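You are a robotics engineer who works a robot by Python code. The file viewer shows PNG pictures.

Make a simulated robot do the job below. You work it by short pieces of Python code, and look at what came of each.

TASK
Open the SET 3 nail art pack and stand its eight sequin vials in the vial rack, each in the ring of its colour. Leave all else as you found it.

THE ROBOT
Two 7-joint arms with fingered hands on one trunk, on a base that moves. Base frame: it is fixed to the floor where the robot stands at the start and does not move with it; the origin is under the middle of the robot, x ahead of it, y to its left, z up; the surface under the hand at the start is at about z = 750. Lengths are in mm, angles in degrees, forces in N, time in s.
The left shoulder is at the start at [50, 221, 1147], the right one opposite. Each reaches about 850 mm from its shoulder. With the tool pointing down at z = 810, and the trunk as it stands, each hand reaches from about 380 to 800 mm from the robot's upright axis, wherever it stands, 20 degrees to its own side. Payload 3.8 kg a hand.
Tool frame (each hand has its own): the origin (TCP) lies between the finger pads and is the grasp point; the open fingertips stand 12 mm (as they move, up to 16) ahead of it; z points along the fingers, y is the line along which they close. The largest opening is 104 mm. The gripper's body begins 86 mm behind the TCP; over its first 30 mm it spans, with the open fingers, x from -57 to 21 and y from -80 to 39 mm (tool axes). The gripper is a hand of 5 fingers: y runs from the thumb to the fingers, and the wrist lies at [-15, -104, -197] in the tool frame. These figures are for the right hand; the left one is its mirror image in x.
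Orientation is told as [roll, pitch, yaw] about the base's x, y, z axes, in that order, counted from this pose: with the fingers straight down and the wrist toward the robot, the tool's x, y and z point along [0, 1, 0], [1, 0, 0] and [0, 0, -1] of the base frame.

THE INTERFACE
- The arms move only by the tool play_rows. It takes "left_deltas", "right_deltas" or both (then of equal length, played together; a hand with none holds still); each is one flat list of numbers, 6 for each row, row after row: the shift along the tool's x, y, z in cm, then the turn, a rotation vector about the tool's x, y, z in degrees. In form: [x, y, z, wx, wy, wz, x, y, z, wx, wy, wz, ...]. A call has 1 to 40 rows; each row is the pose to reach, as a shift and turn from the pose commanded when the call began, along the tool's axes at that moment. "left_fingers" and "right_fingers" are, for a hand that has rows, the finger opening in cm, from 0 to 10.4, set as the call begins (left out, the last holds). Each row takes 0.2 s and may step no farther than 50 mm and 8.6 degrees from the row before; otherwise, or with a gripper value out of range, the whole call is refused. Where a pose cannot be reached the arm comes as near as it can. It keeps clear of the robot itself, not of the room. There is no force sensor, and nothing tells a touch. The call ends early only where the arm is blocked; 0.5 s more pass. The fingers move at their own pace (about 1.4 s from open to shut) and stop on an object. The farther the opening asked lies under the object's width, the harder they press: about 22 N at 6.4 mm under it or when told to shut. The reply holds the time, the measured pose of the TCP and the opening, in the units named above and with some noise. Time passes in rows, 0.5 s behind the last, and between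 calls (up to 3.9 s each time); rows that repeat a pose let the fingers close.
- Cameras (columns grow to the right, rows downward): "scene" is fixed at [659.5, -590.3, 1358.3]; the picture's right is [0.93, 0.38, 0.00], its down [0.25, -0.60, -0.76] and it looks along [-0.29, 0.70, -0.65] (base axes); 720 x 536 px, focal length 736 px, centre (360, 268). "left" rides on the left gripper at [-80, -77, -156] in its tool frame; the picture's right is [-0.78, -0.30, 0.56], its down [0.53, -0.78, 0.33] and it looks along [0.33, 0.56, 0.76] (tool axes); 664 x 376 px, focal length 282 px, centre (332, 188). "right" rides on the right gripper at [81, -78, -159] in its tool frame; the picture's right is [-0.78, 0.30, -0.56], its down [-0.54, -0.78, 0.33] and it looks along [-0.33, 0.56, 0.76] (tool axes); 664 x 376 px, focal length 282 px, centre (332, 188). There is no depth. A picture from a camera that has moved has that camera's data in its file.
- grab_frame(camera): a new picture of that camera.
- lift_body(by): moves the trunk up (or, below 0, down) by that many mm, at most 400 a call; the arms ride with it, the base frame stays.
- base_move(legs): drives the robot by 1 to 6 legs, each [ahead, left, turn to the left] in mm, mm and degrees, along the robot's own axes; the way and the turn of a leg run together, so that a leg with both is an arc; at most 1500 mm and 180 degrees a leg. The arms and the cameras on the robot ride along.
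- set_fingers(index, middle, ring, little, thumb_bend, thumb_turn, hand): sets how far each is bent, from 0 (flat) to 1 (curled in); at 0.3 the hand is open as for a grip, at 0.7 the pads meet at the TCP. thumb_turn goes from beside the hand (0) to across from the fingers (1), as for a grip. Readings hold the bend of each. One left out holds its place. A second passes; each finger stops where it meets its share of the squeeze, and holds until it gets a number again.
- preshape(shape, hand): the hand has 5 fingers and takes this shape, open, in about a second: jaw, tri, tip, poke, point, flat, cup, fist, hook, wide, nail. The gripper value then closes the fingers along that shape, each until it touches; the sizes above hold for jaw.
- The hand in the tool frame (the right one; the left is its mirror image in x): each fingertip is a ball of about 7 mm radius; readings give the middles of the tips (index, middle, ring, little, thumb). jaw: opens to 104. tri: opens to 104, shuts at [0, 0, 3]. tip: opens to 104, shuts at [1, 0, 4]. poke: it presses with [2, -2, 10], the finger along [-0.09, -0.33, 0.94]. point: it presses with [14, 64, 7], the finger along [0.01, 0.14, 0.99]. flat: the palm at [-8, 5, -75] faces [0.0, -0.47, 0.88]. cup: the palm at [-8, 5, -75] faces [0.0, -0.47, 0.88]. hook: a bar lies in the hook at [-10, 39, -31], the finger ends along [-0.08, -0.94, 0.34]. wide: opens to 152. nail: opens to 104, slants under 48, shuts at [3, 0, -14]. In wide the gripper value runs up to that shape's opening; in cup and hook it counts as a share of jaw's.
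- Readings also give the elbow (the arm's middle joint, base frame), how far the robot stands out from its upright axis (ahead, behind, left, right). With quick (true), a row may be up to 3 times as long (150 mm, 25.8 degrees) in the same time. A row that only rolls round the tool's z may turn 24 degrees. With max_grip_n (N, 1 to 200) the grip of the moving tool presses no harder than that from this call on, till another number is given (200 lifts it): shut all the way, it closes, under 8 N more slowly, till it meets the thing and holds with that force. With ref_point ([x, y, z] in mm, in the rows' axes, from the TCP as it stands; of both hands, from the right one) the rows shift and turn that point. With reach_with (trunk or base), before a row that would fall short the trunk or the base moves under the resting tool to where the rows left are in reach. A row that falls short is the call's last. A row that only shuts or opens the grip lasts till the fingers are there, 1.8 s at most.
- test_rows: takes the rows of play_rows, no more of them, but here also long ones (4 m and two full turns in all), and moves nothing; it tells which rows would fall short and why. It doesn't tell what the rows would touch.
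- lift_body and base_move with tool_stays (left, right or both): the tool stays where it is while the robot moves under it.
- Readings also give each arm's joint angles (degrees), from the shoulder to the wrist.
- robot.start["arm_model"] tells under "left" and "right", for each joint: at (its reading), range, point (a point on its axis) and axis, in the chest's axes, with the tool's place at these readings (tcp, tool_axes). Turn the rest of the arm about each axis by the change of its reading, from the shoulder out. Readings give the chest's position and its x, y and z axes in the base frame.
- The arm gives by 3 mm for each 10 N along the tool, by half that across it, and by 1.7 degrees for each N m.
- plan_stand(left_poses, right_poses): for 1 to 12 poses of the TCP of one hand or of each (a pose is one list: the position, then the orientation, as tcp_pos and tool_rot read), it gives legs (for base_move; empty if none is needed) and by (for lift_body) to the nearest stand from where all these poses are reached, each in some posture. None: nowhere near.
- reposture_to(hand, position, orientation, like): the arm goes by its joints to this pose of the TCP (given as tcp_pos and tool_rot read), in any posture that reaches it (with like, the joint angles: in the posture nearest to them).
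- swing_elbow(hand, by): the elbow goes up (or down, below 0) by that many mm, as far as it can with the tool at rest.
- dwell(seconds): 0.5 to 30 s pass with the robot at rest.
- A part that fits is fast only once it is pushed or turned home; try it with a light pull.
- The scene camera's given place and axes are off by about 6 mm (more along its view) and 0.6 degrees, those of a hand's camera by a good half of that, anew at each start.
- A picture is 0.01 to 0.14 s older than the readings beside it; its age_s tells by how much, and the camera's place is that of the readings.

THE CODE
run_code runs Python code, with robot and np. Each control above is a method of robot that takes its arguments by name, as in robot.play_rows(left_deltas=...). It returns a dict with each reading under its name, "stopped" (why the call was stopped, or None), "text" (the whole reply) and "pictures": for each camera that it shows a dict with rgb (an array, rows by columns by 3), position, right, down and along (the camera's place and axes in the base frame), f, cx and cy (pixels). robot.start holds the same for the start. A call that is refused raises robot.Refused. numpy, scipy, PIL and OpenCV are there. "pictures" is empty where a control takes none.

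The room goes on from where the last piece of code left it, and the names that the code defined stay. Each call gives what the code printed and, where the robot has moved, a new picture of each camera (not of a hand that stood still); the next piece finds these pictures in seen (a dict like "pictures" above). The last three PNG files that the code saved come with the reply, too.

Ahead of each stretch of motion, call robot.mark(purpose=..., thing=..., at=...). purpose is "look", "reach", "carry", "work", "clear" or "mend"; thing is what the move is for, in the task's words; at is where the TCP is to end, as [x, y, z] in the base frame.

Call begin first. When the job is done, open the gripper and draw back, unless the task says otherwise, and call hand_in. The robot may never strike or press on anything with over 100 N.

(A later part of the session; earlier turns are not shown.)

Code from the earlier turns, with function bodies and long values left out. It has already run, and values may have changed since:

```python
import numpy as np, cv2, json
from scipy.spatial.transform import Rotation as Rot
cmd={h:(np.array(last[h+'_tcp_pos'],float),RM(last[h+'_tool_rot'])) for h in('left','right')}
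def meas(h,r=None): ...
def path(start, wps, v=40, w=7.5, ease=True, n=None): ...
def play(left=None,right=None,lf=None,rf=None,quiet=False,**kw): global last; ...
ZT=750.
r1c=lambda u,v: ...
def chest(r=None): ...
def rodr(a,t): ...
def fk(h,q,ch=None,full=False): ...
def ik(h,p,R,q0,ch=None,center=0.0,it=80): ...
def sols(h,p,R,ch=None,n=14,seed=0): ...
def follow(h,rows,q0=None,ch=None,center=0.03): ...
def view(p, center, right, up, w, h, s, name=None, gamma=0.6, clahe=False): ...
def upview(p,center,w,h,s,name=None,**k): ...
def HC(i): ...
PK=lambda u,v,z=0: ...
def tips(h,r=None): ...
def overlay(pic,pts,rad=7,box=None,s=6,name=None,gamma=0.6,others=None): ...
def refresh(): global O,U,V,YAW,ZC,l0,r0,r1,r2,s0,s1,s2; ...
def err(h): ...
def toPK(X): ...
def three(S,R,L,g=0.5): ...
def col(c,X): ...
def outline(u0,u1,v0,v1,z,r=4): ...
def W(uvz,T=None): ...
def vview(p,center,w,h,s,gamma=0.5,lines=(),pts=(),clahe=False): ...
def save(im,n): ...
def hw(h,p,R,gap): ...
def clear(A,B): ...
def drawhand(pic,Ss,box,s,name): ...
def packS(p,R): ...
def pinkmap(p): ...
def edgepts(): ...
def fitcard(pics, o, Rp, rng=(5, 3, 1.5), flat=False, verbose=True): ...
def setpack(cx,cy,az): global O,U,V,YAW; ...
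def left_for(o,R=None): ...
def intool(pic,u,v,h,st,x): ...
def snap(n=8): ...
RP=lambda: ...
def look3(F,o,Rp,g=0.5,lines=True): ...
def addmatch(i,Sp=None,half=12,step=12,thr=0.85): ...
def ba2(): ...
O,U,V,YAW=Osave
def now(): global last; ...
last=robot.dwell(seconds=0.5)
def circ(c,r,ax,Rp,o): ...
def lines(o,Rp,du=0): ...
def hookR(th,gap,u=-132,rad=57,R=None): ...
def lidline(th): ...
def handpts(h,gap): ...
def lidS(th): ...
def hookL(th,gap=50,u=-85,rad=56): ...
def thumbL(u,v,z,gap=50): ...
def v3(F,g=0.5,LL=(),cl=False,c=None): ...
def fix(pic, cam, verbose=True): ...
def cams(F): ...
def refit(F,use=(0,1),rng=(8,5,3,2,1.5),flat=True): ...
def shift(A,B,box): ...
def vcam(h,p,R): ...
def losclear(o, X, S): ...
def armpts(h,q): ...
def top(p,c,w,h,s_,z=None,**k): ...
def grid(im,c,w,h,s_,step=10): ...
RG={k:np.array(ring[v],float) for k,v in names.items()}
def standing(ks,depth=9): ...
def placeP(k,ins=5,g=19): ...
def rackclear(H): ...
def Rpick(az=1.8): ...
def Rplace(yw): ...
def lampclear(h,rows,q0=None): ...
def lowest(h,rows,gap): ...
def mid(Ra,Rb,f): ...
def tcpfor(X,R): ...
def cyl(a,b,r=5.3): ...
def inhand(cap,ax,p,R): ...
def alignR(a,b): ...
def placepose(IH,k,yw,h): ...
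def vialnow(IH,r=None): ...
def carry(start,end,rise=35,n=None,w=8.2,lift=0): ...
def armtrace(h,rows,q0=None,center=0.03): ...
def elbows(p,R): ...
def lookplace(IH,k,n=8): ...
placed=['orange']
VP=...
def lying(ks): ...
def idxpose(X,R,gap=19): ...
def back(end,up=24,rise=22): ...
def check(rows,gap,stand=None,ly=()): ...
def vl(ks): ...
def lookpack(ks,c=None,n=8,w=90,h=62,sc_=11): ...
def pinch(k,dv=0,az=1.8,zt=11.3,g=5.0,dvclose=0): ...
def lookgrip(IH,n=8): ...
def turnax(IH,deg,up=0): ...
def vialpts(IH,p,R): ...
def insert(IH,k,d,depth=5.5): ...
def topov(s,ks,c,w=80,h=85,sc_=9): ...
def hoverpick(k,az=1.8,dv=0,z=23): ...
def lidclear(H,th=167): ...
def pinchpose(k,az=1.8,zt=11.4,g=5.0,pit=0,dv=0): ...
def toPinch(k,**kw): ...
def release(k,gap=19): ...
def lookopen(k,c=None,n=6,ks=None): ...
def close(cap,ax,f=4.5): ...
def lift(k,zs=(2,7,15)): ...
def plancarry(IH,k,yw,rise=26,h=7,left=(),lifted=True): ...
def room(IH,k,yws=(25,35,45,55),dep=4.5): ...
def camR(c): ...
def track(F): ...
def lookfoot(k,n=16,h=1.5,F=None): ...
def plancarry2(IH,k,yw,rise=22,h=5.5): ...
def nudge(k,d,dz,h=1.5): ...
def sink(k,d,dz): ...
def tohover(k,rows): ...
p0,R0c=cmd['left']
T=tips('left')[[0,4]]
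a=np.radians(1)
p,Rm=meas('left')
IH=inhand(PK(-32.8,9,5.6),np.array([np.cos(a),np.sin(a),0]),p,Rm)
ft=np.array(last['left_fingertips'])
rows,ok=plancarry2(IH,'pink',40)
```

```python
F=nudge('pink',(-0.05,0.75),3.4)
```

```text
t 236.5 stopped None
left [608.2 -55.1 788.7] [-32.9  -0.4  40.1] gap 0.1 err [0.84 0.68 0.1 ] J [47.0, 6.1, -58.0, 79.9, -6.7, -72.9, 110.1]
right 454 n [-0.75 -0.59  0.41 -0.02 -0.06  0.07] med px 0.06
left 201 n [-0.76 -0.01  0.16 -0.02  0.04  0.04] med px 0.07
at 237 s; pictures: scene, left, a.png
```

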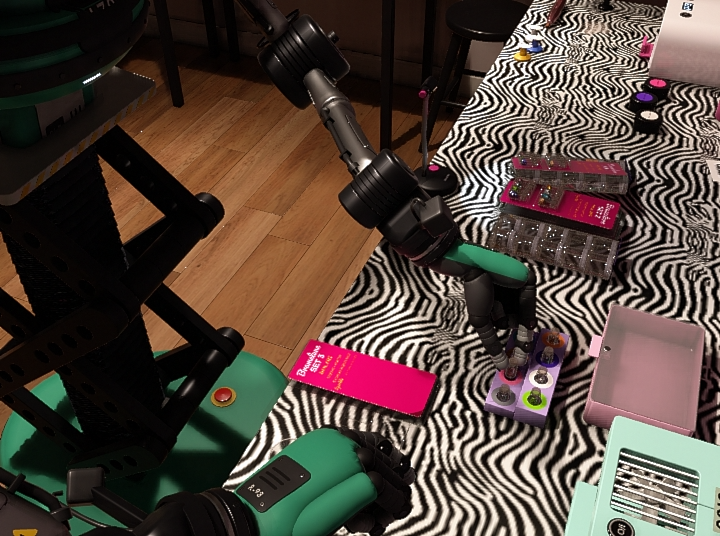

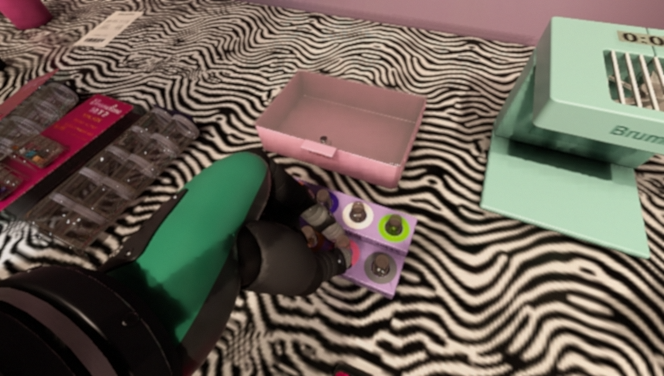

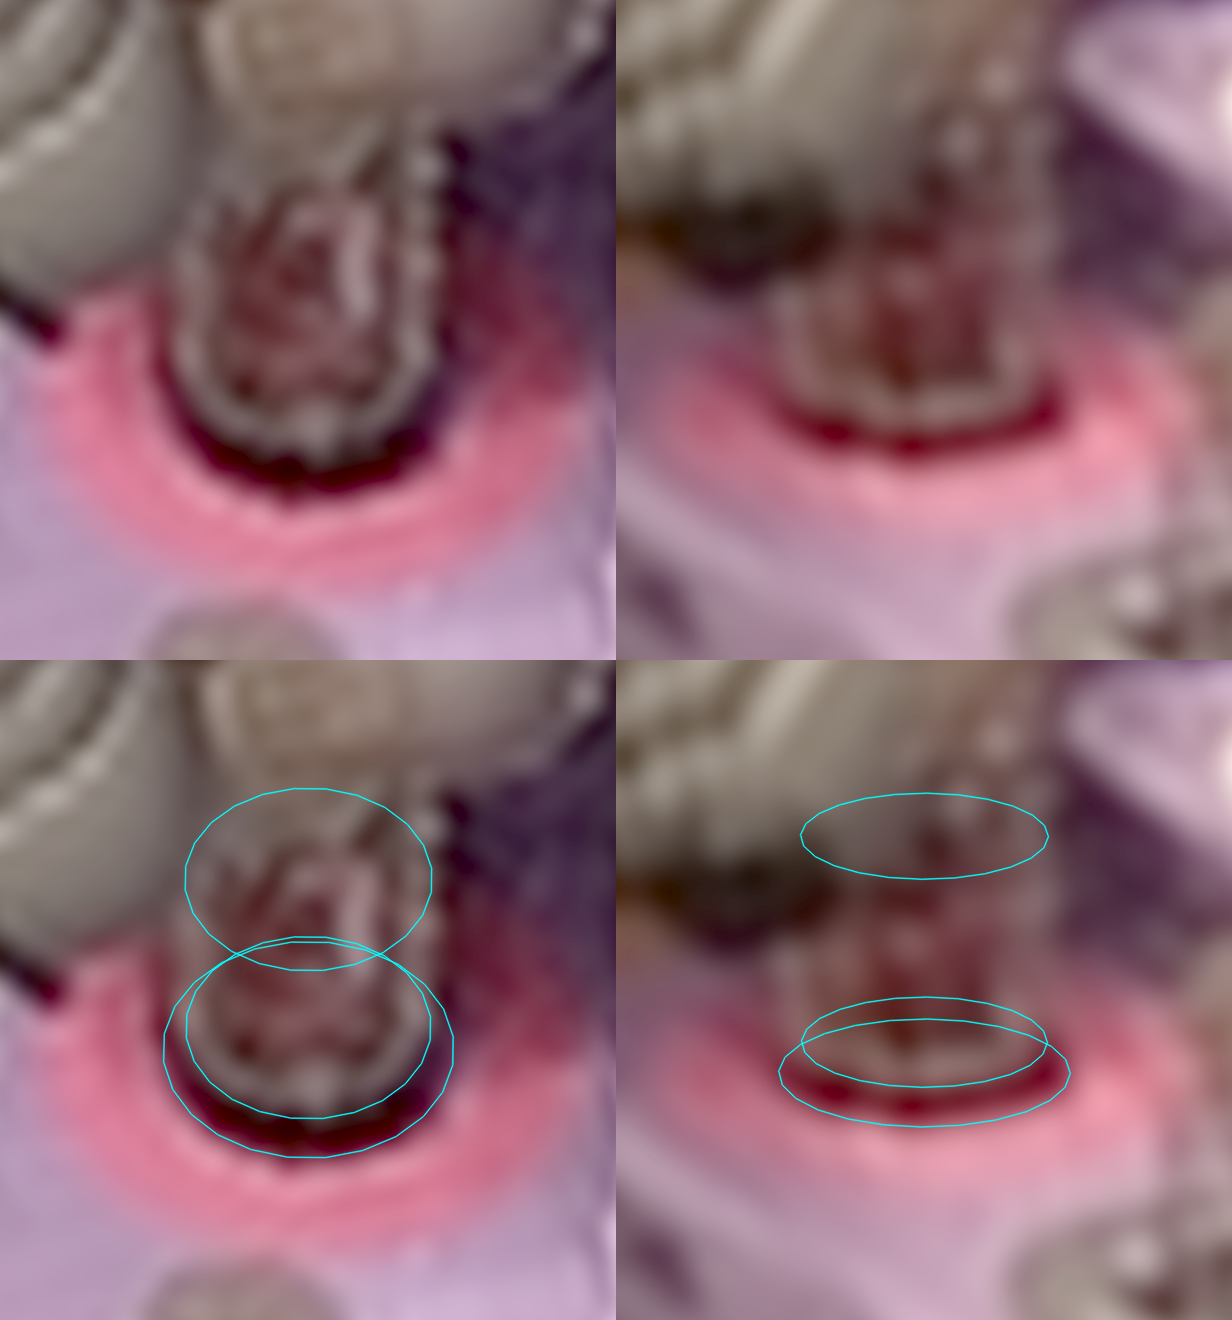

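```python
p0,R0c=cmd['left'];d=np.array([0.1,-0.1,0])
robot.mark(purpose='carry',thing='pink sequin vial',at=list(p0+d+[0,0,-6.5]))
play(left=[(p0+d+[0,0,-6.5*f],R0c) for f in(0.2,0.6,1)]);F=lookfoot('pink',h=0)
```

```text
t 237.4 stopped None
left [608.1 -54.1 782.7] [-32.8  -0.4  40.1] gap 0.1 err [0.64 1.78 0.6 ] J [46.7, 5.8, -58.1, 78.9, -7.2, -71.9, 110.4]
right 449 n [-0.75 -0.61  0.4  -0.02 -0.06  0.07] med px 0.06
left 218 n [-1.13 -1.02  0.43 -0.04  0.02 -0.01] med px 0.07
at 237 s; pictures: scene, left, a.png
```

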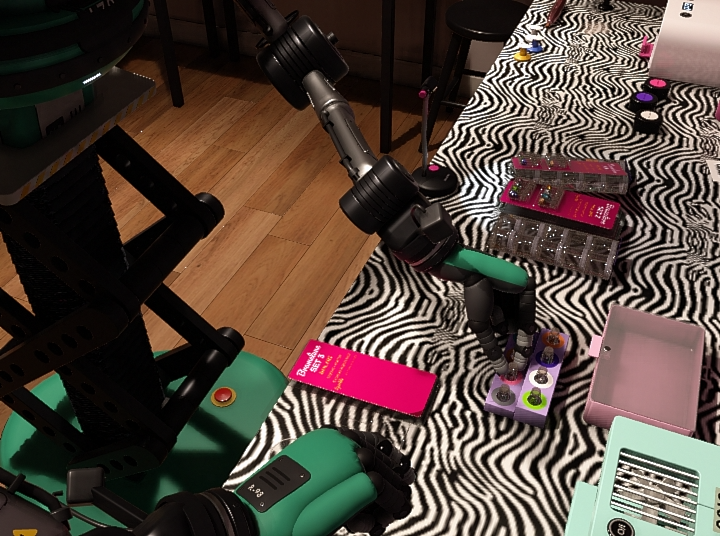

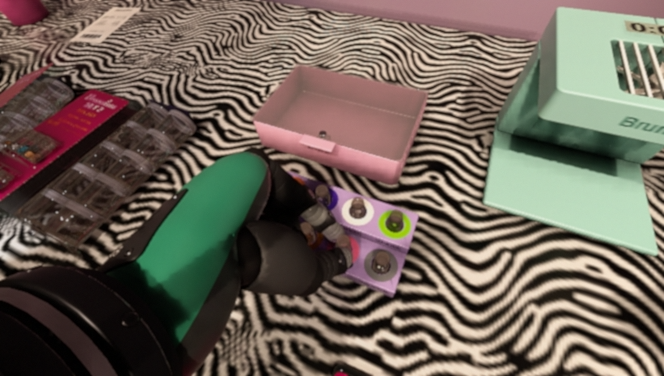

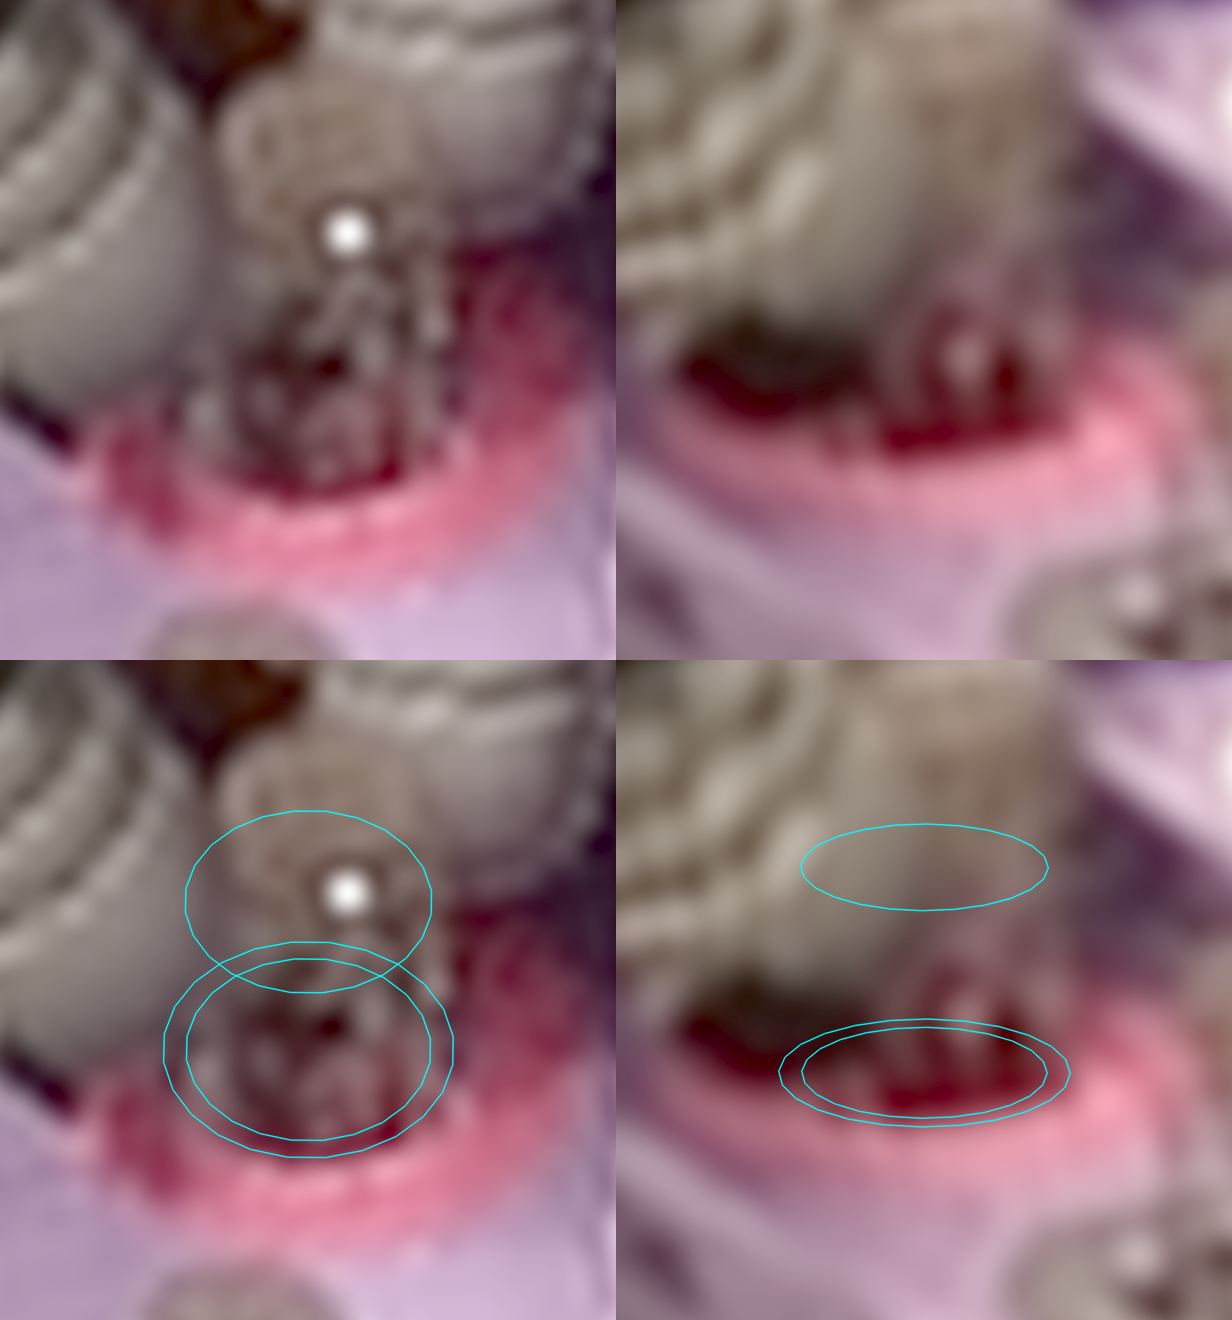

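```python
placed.append('pink');release('pink',15)
p0,Ra=cmd['left']
up=[(p0+[0,0,5],Ra),(p0+[0,0,15],Ra),(p0+[0,0,30],Ra)]
Rb=Rot.from_euler('z',-8,degrees=True).as_matrix()@Ra
away=path(up[-1],[(p0+[-12,0,60],Ra),(p0+[-70,0,115],Rb)],v=30)
check(up,15);check(up+away,60)
F=snap(8);s,r_,l=cams(F);c=RG['pink']+[0,0,8]
save(np.hstack([vview(s,c,50,50,12,0.6),vview(r_,c,50,50,12,0.6)]),'a.png')
```

```text
t 238.9 stopped None
left [608.2 -54.  783. ] [-32.9  -0.3  40. ] gap 14.5 err [0.74 1.88 0.9 ] J [46.7, 5.8, -58.1, 78.9, -7.2, -71.9, 110.4]
n 3 lamp 119 standing [2, 7, 20]
low [28, 38, 53]
every row is in reach
n 8 lamp 119 standing [-6, -4, 9, 23, 50, 74, 97, 110]
low [28, 38, 53, 66, 89, 109, 128, 138]
every row is in reach
right 445 n [-0.71 -0.57  0.31 -0.02 -0.06  0.07] med px 0.06
left 212 n [-1.05 -0.99  0.36 -0.04  0.01 -0.02] med px 0.07
at 239 s; pictures: scene, left, a.png
```

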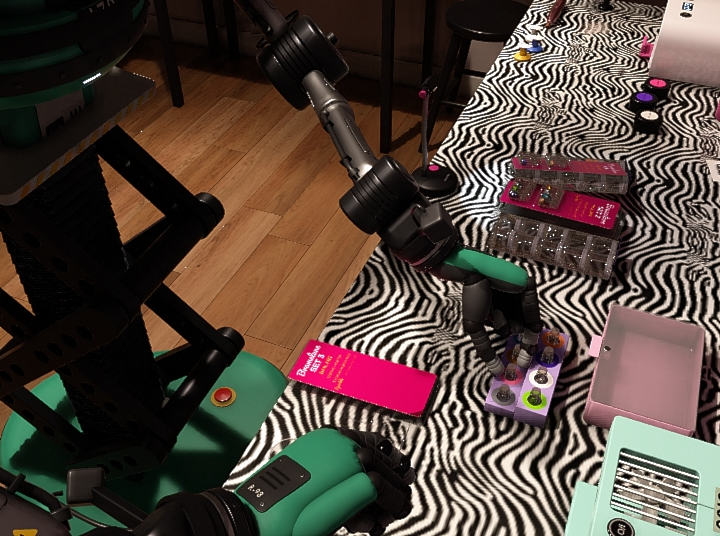

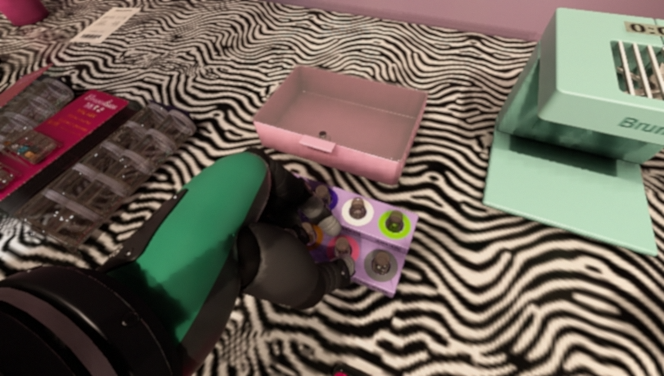

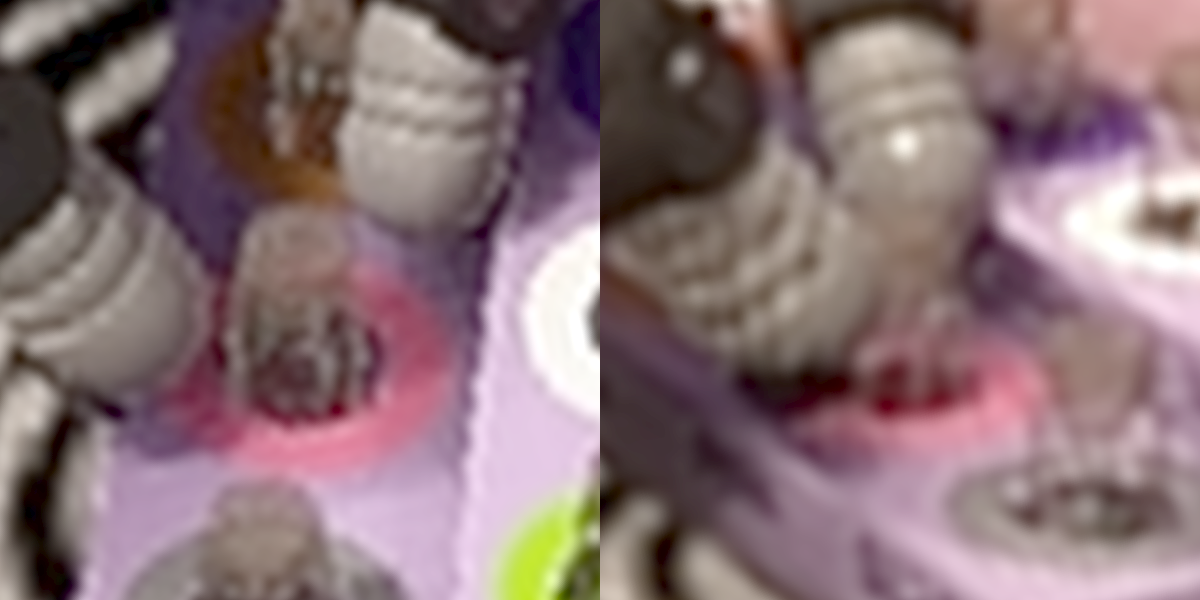

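```python
robot.mark(purpose='clear',thing='pink sequin vial',at=list(away[-1][0]))
play(left=up);play(left=away,lf=70)
F=snap(16);s,r_,l=cams(F);c=np.mean([RG[k] for k in RG],axis=0)+[0,0,5]
save(np.hstack([vview(s,c,100,130,7,0.6),vview(l,c,100,130,7,0.6)]),'a.png')
save(vview(r_,c,150,90,8,0.6),'b.png')
st=robot.start['pictures']['scene']['rgb'];now=robot.grab_frame(camera='scene')['pictures']['scene']['rgb']
save(np.hstack([st,now]),'c.png')
```

```text
t 240.0 stopped None
left [607.8 -55.7 811.9] [-32.9  -0.3  40. ] gap 13.4 err [ 0.34  0.18 -0.2 ] J [48.3, 6.4, -57.3, 82.8, -5.2, -76.1, 108.7]
t 241.5 stopped None
left [536.3 -55.6 897.1] [-33.3  -0.7  32.2] gap 73.3 err [-1.16  0.28  0.  ] J [47.6, 13.5, -55.9, 107.4, 1.4, -89.0, 101.5]
right 465 n [-0.77 -0.53  0.42 -0.03 -0.06  0.07] med px 0.06
left 230 n [ 0.66 -0.83  0.85 -0.13 -0.1  -0.09] med px 0.06
at 241 s; pictures: scene, left, a.png, b.png, c.png
```

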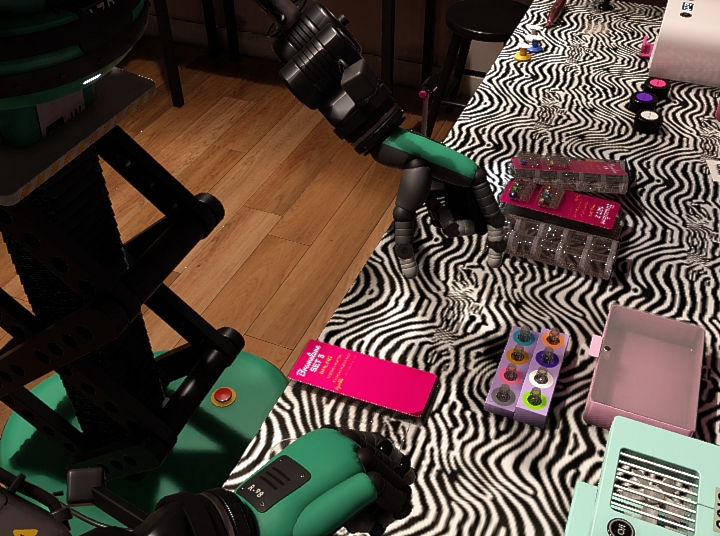

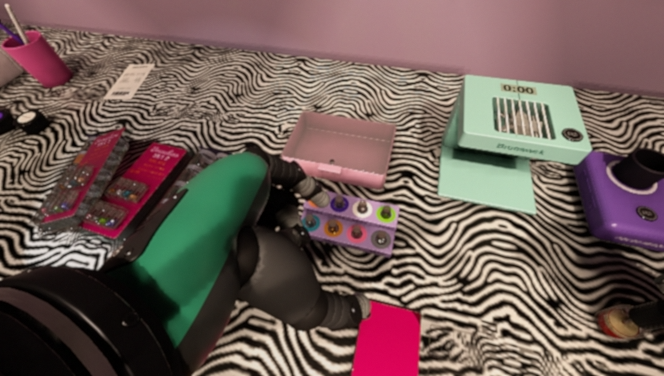

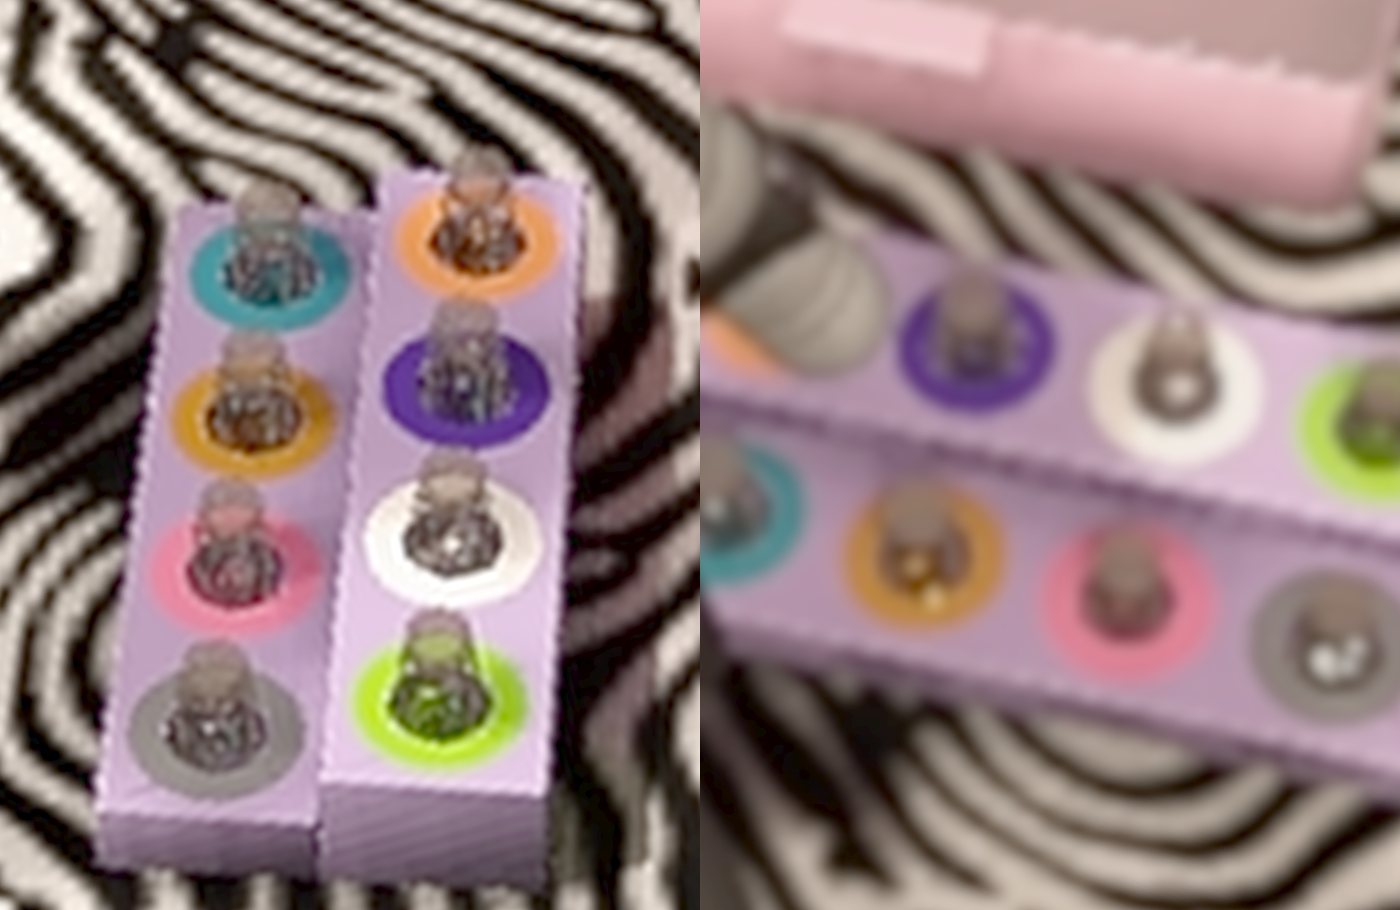

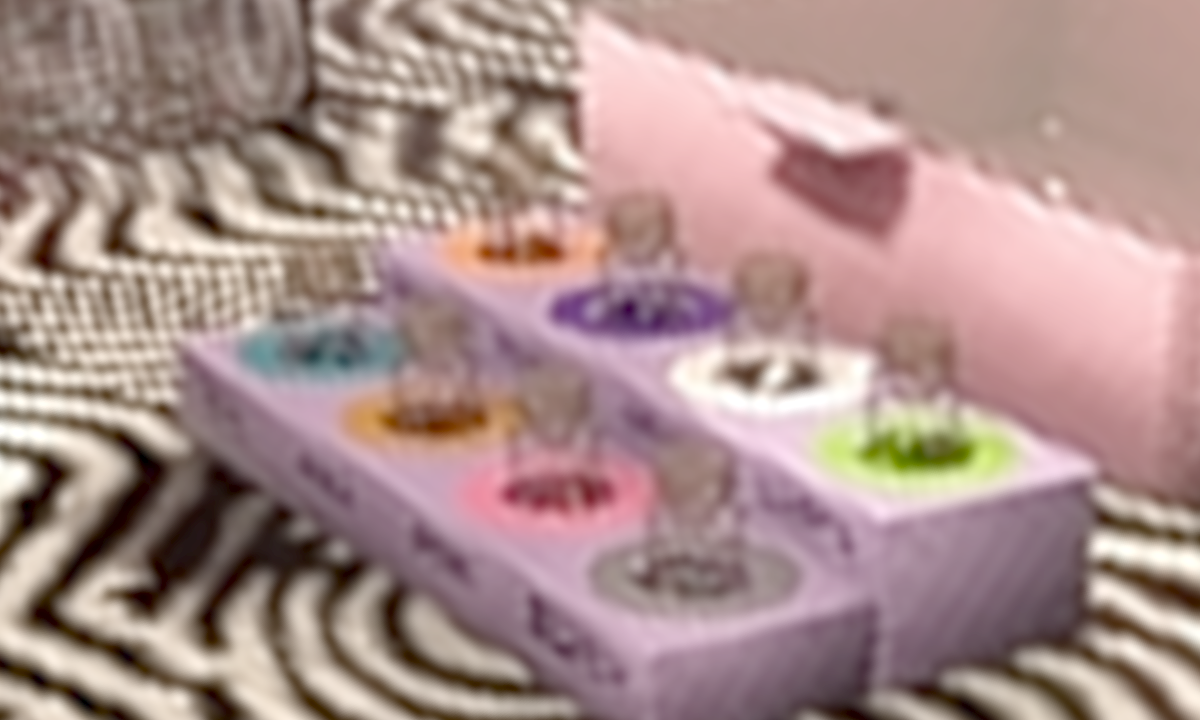

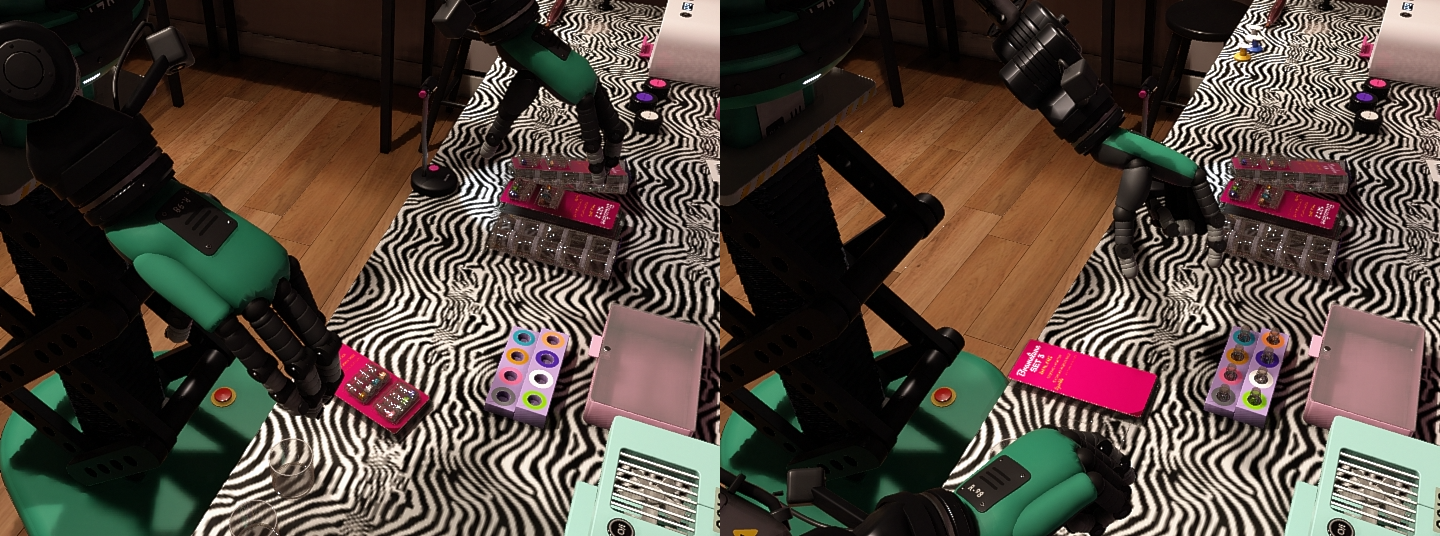

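```python
r=robot.grab_frame(camera='right');im=r['pictures']['right']['rgb']
print(r['text'][:900])
save(cv2.resize(im,None,fx=2,fy=2,interpolation=cv2.INTER_CUBIC),'a.png')
a=cv2.resize(st[400:536,190:400],None,fx=3.3,fy=3.3,interpolation=cv2.INTER_CUBIC);b=cv2.resize(now[400:536,190:400],None,fx=3.3,fy=3.3,interpolation=cv2.INTER_CUBIC)
save(np.hstack([a,b]),'b.png')
S=robot.start['pictures']['scene']
for px in((293,480),(255,535)):
    d=np.array(S['along'])+np.array(S['right'])*(px[0]-S['cx'])/S['f']+np.array(S['down'])*(px[1]-S['cy'])/S['f'];o=np.array(S['position']);print((o+d*(ZT-o[2])/d[2]).round())
H=hw('right',*meas('right'),61);print('right hand lowest over table',(H[:,2]-H[:,3]).min()-ZT)
```

```text
taken
[ 447. -242.  749.]
[ 441. -306.  749.]
right hand lowest over table 85.68692961520514
at 241 s; pictures: a.png, b.png
```

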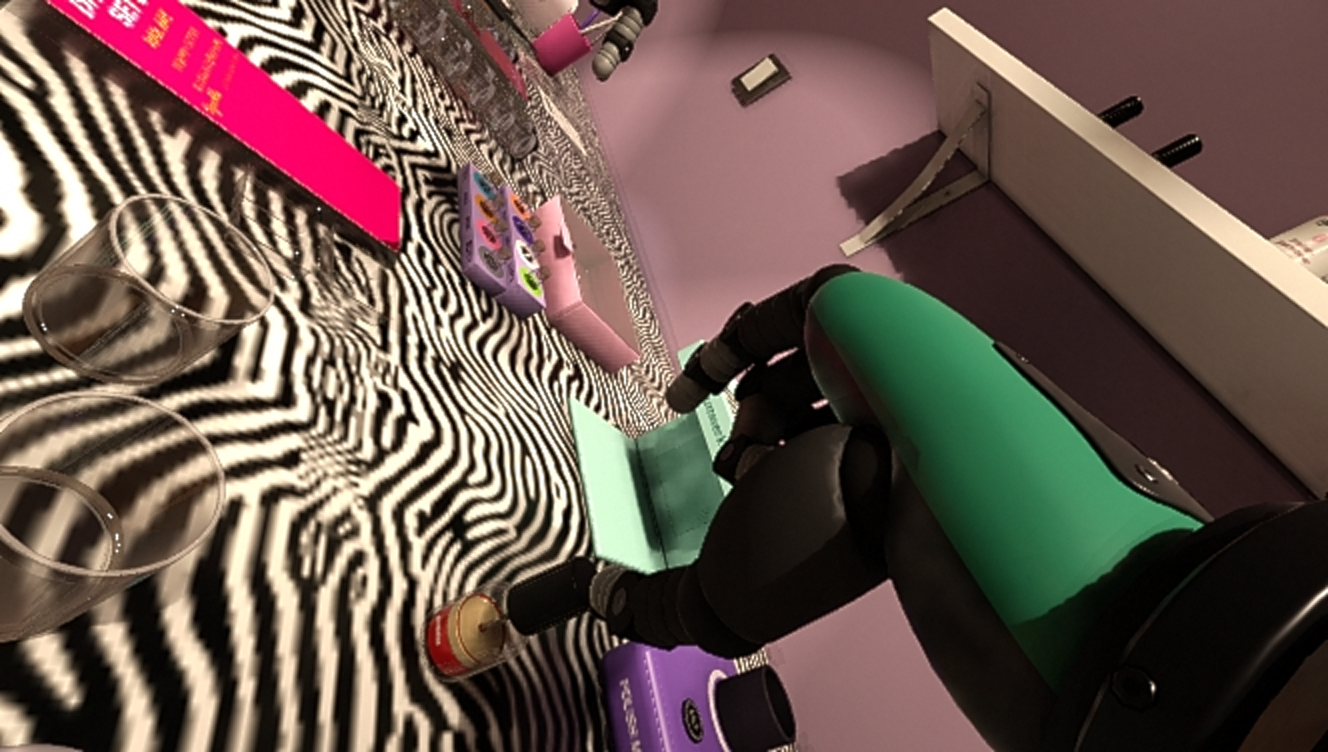

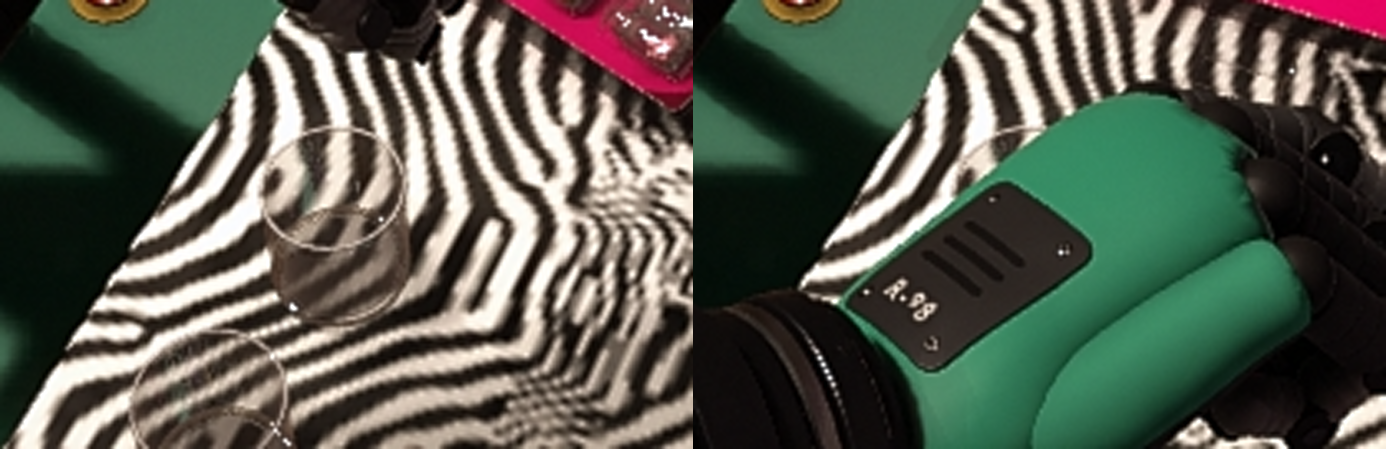

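```python
P=r['pictures']['right']
def ray_(P,px):
    d=np.array(P['along'])+np.array(P['right'])*(px[0]-P['cx'])/P['f']+np.array(P['down'])*(px[1]-P['cy'])/P['f'];return np.array(P['position']),d/np.linalg.norm(d)
o,d=ray_(P,(442/2,646/2));B=o+d*(ZT-o[2])/d[2]
o,d=ray_(P,(592/2,586/2));t=np.dot(B[:2]-o[:2],d[:2])/np.dot(d[:2],d[:2]);Tp=o+d*t
print('bottle foot',B.round(),'top',Tp.round())
print('right tips',tips('right').round())
pts=np.array([B+(Tp-B)*f for f in np.linspace(0,1,10)])
print('clearance',min((np.linalg.norm(H[:,:3]-q,axis=1)-H[:,3]).min() for q in pts)-10)
```

```text
bottle foot [ 575. -335.  749.] top [ 575. -337.  820.]
right tips [[ 571. -285.  877.]
 [ 544. -340.  902.]
 [ 553. -352.  913.]
 [ 559. -360.  922.]
 [ 551. -350.  842.]]
clearance 17.480353293832056
at 241 s; pictures: none, as the robot has not moved
```

```python
outs=[]
for nm in('right','left'):
    Q_=robot.start['pictures'][nm];im=cv2.resize(Q_['rgb'],None,fx=1.6,fy=1.6,interpolation=cv2.INTER_CUBIC).copy()
    for X in(B,Tp,np.array([447,-242,749.]),np.array([441,-306,749.])):
        v=X-np.array(Q_['position']);z=v@np.array(Q_['along'])
        if z>0:
            u_=(Q_['cx']+Q_['f']*(v@np.array(Q_['right']))/z)*1.6;v_=(Q_['cy']+Q_['f']*(v@np.array(Q_['down']))/z)*1.6
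            cv2.drawMarker(im,(int(u_),int(v_)),(0,255,255),cv2.MARKER_CROSS,14,2)
    outs.append(im)
save(np.vstack(outs),'a.png')
```

```text
at 241 s; pictures: a.png
```

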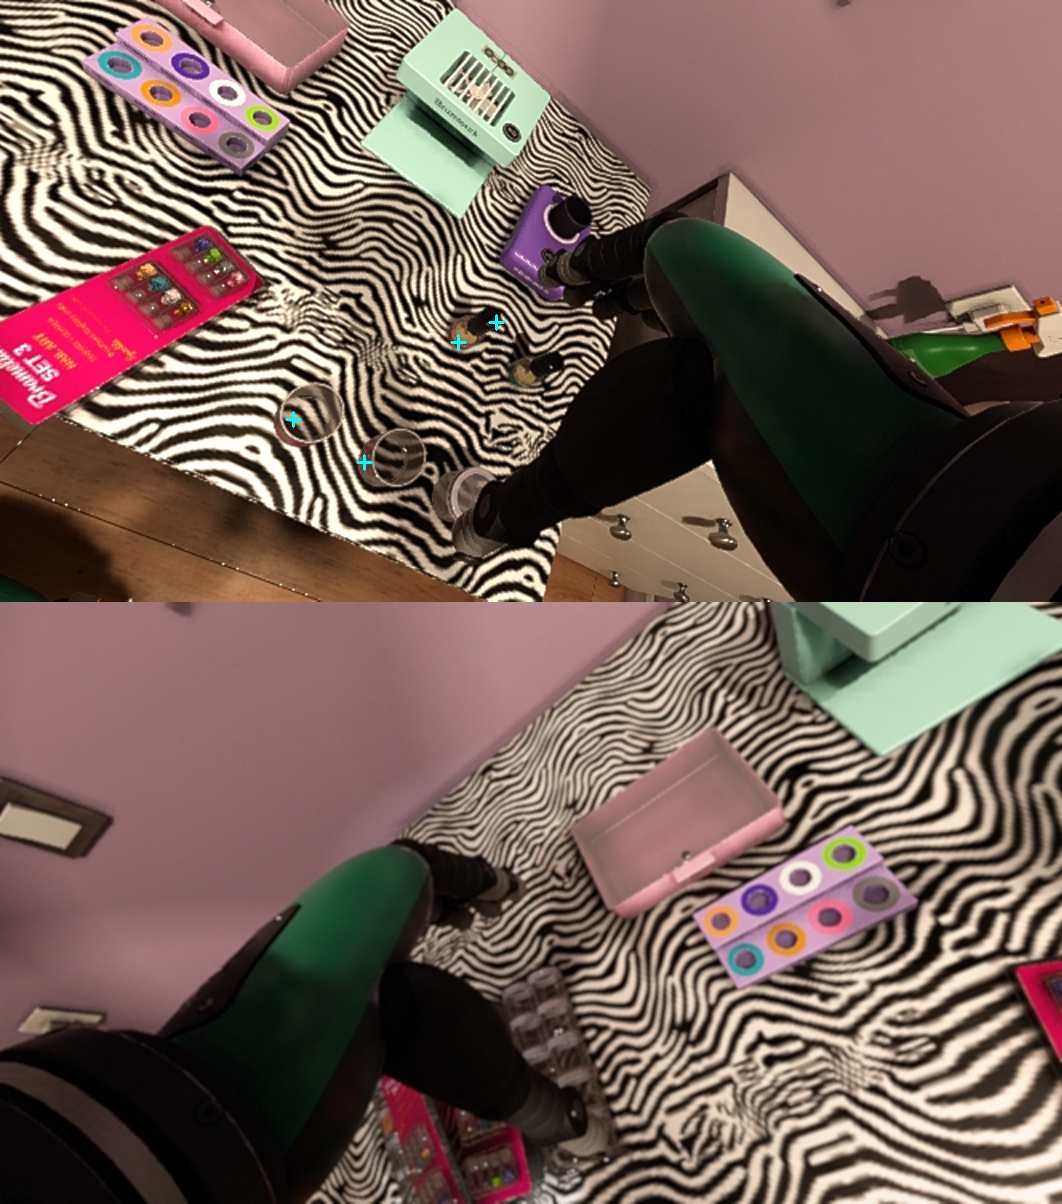

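Request:
hand_in()

```text
Handed in.
```

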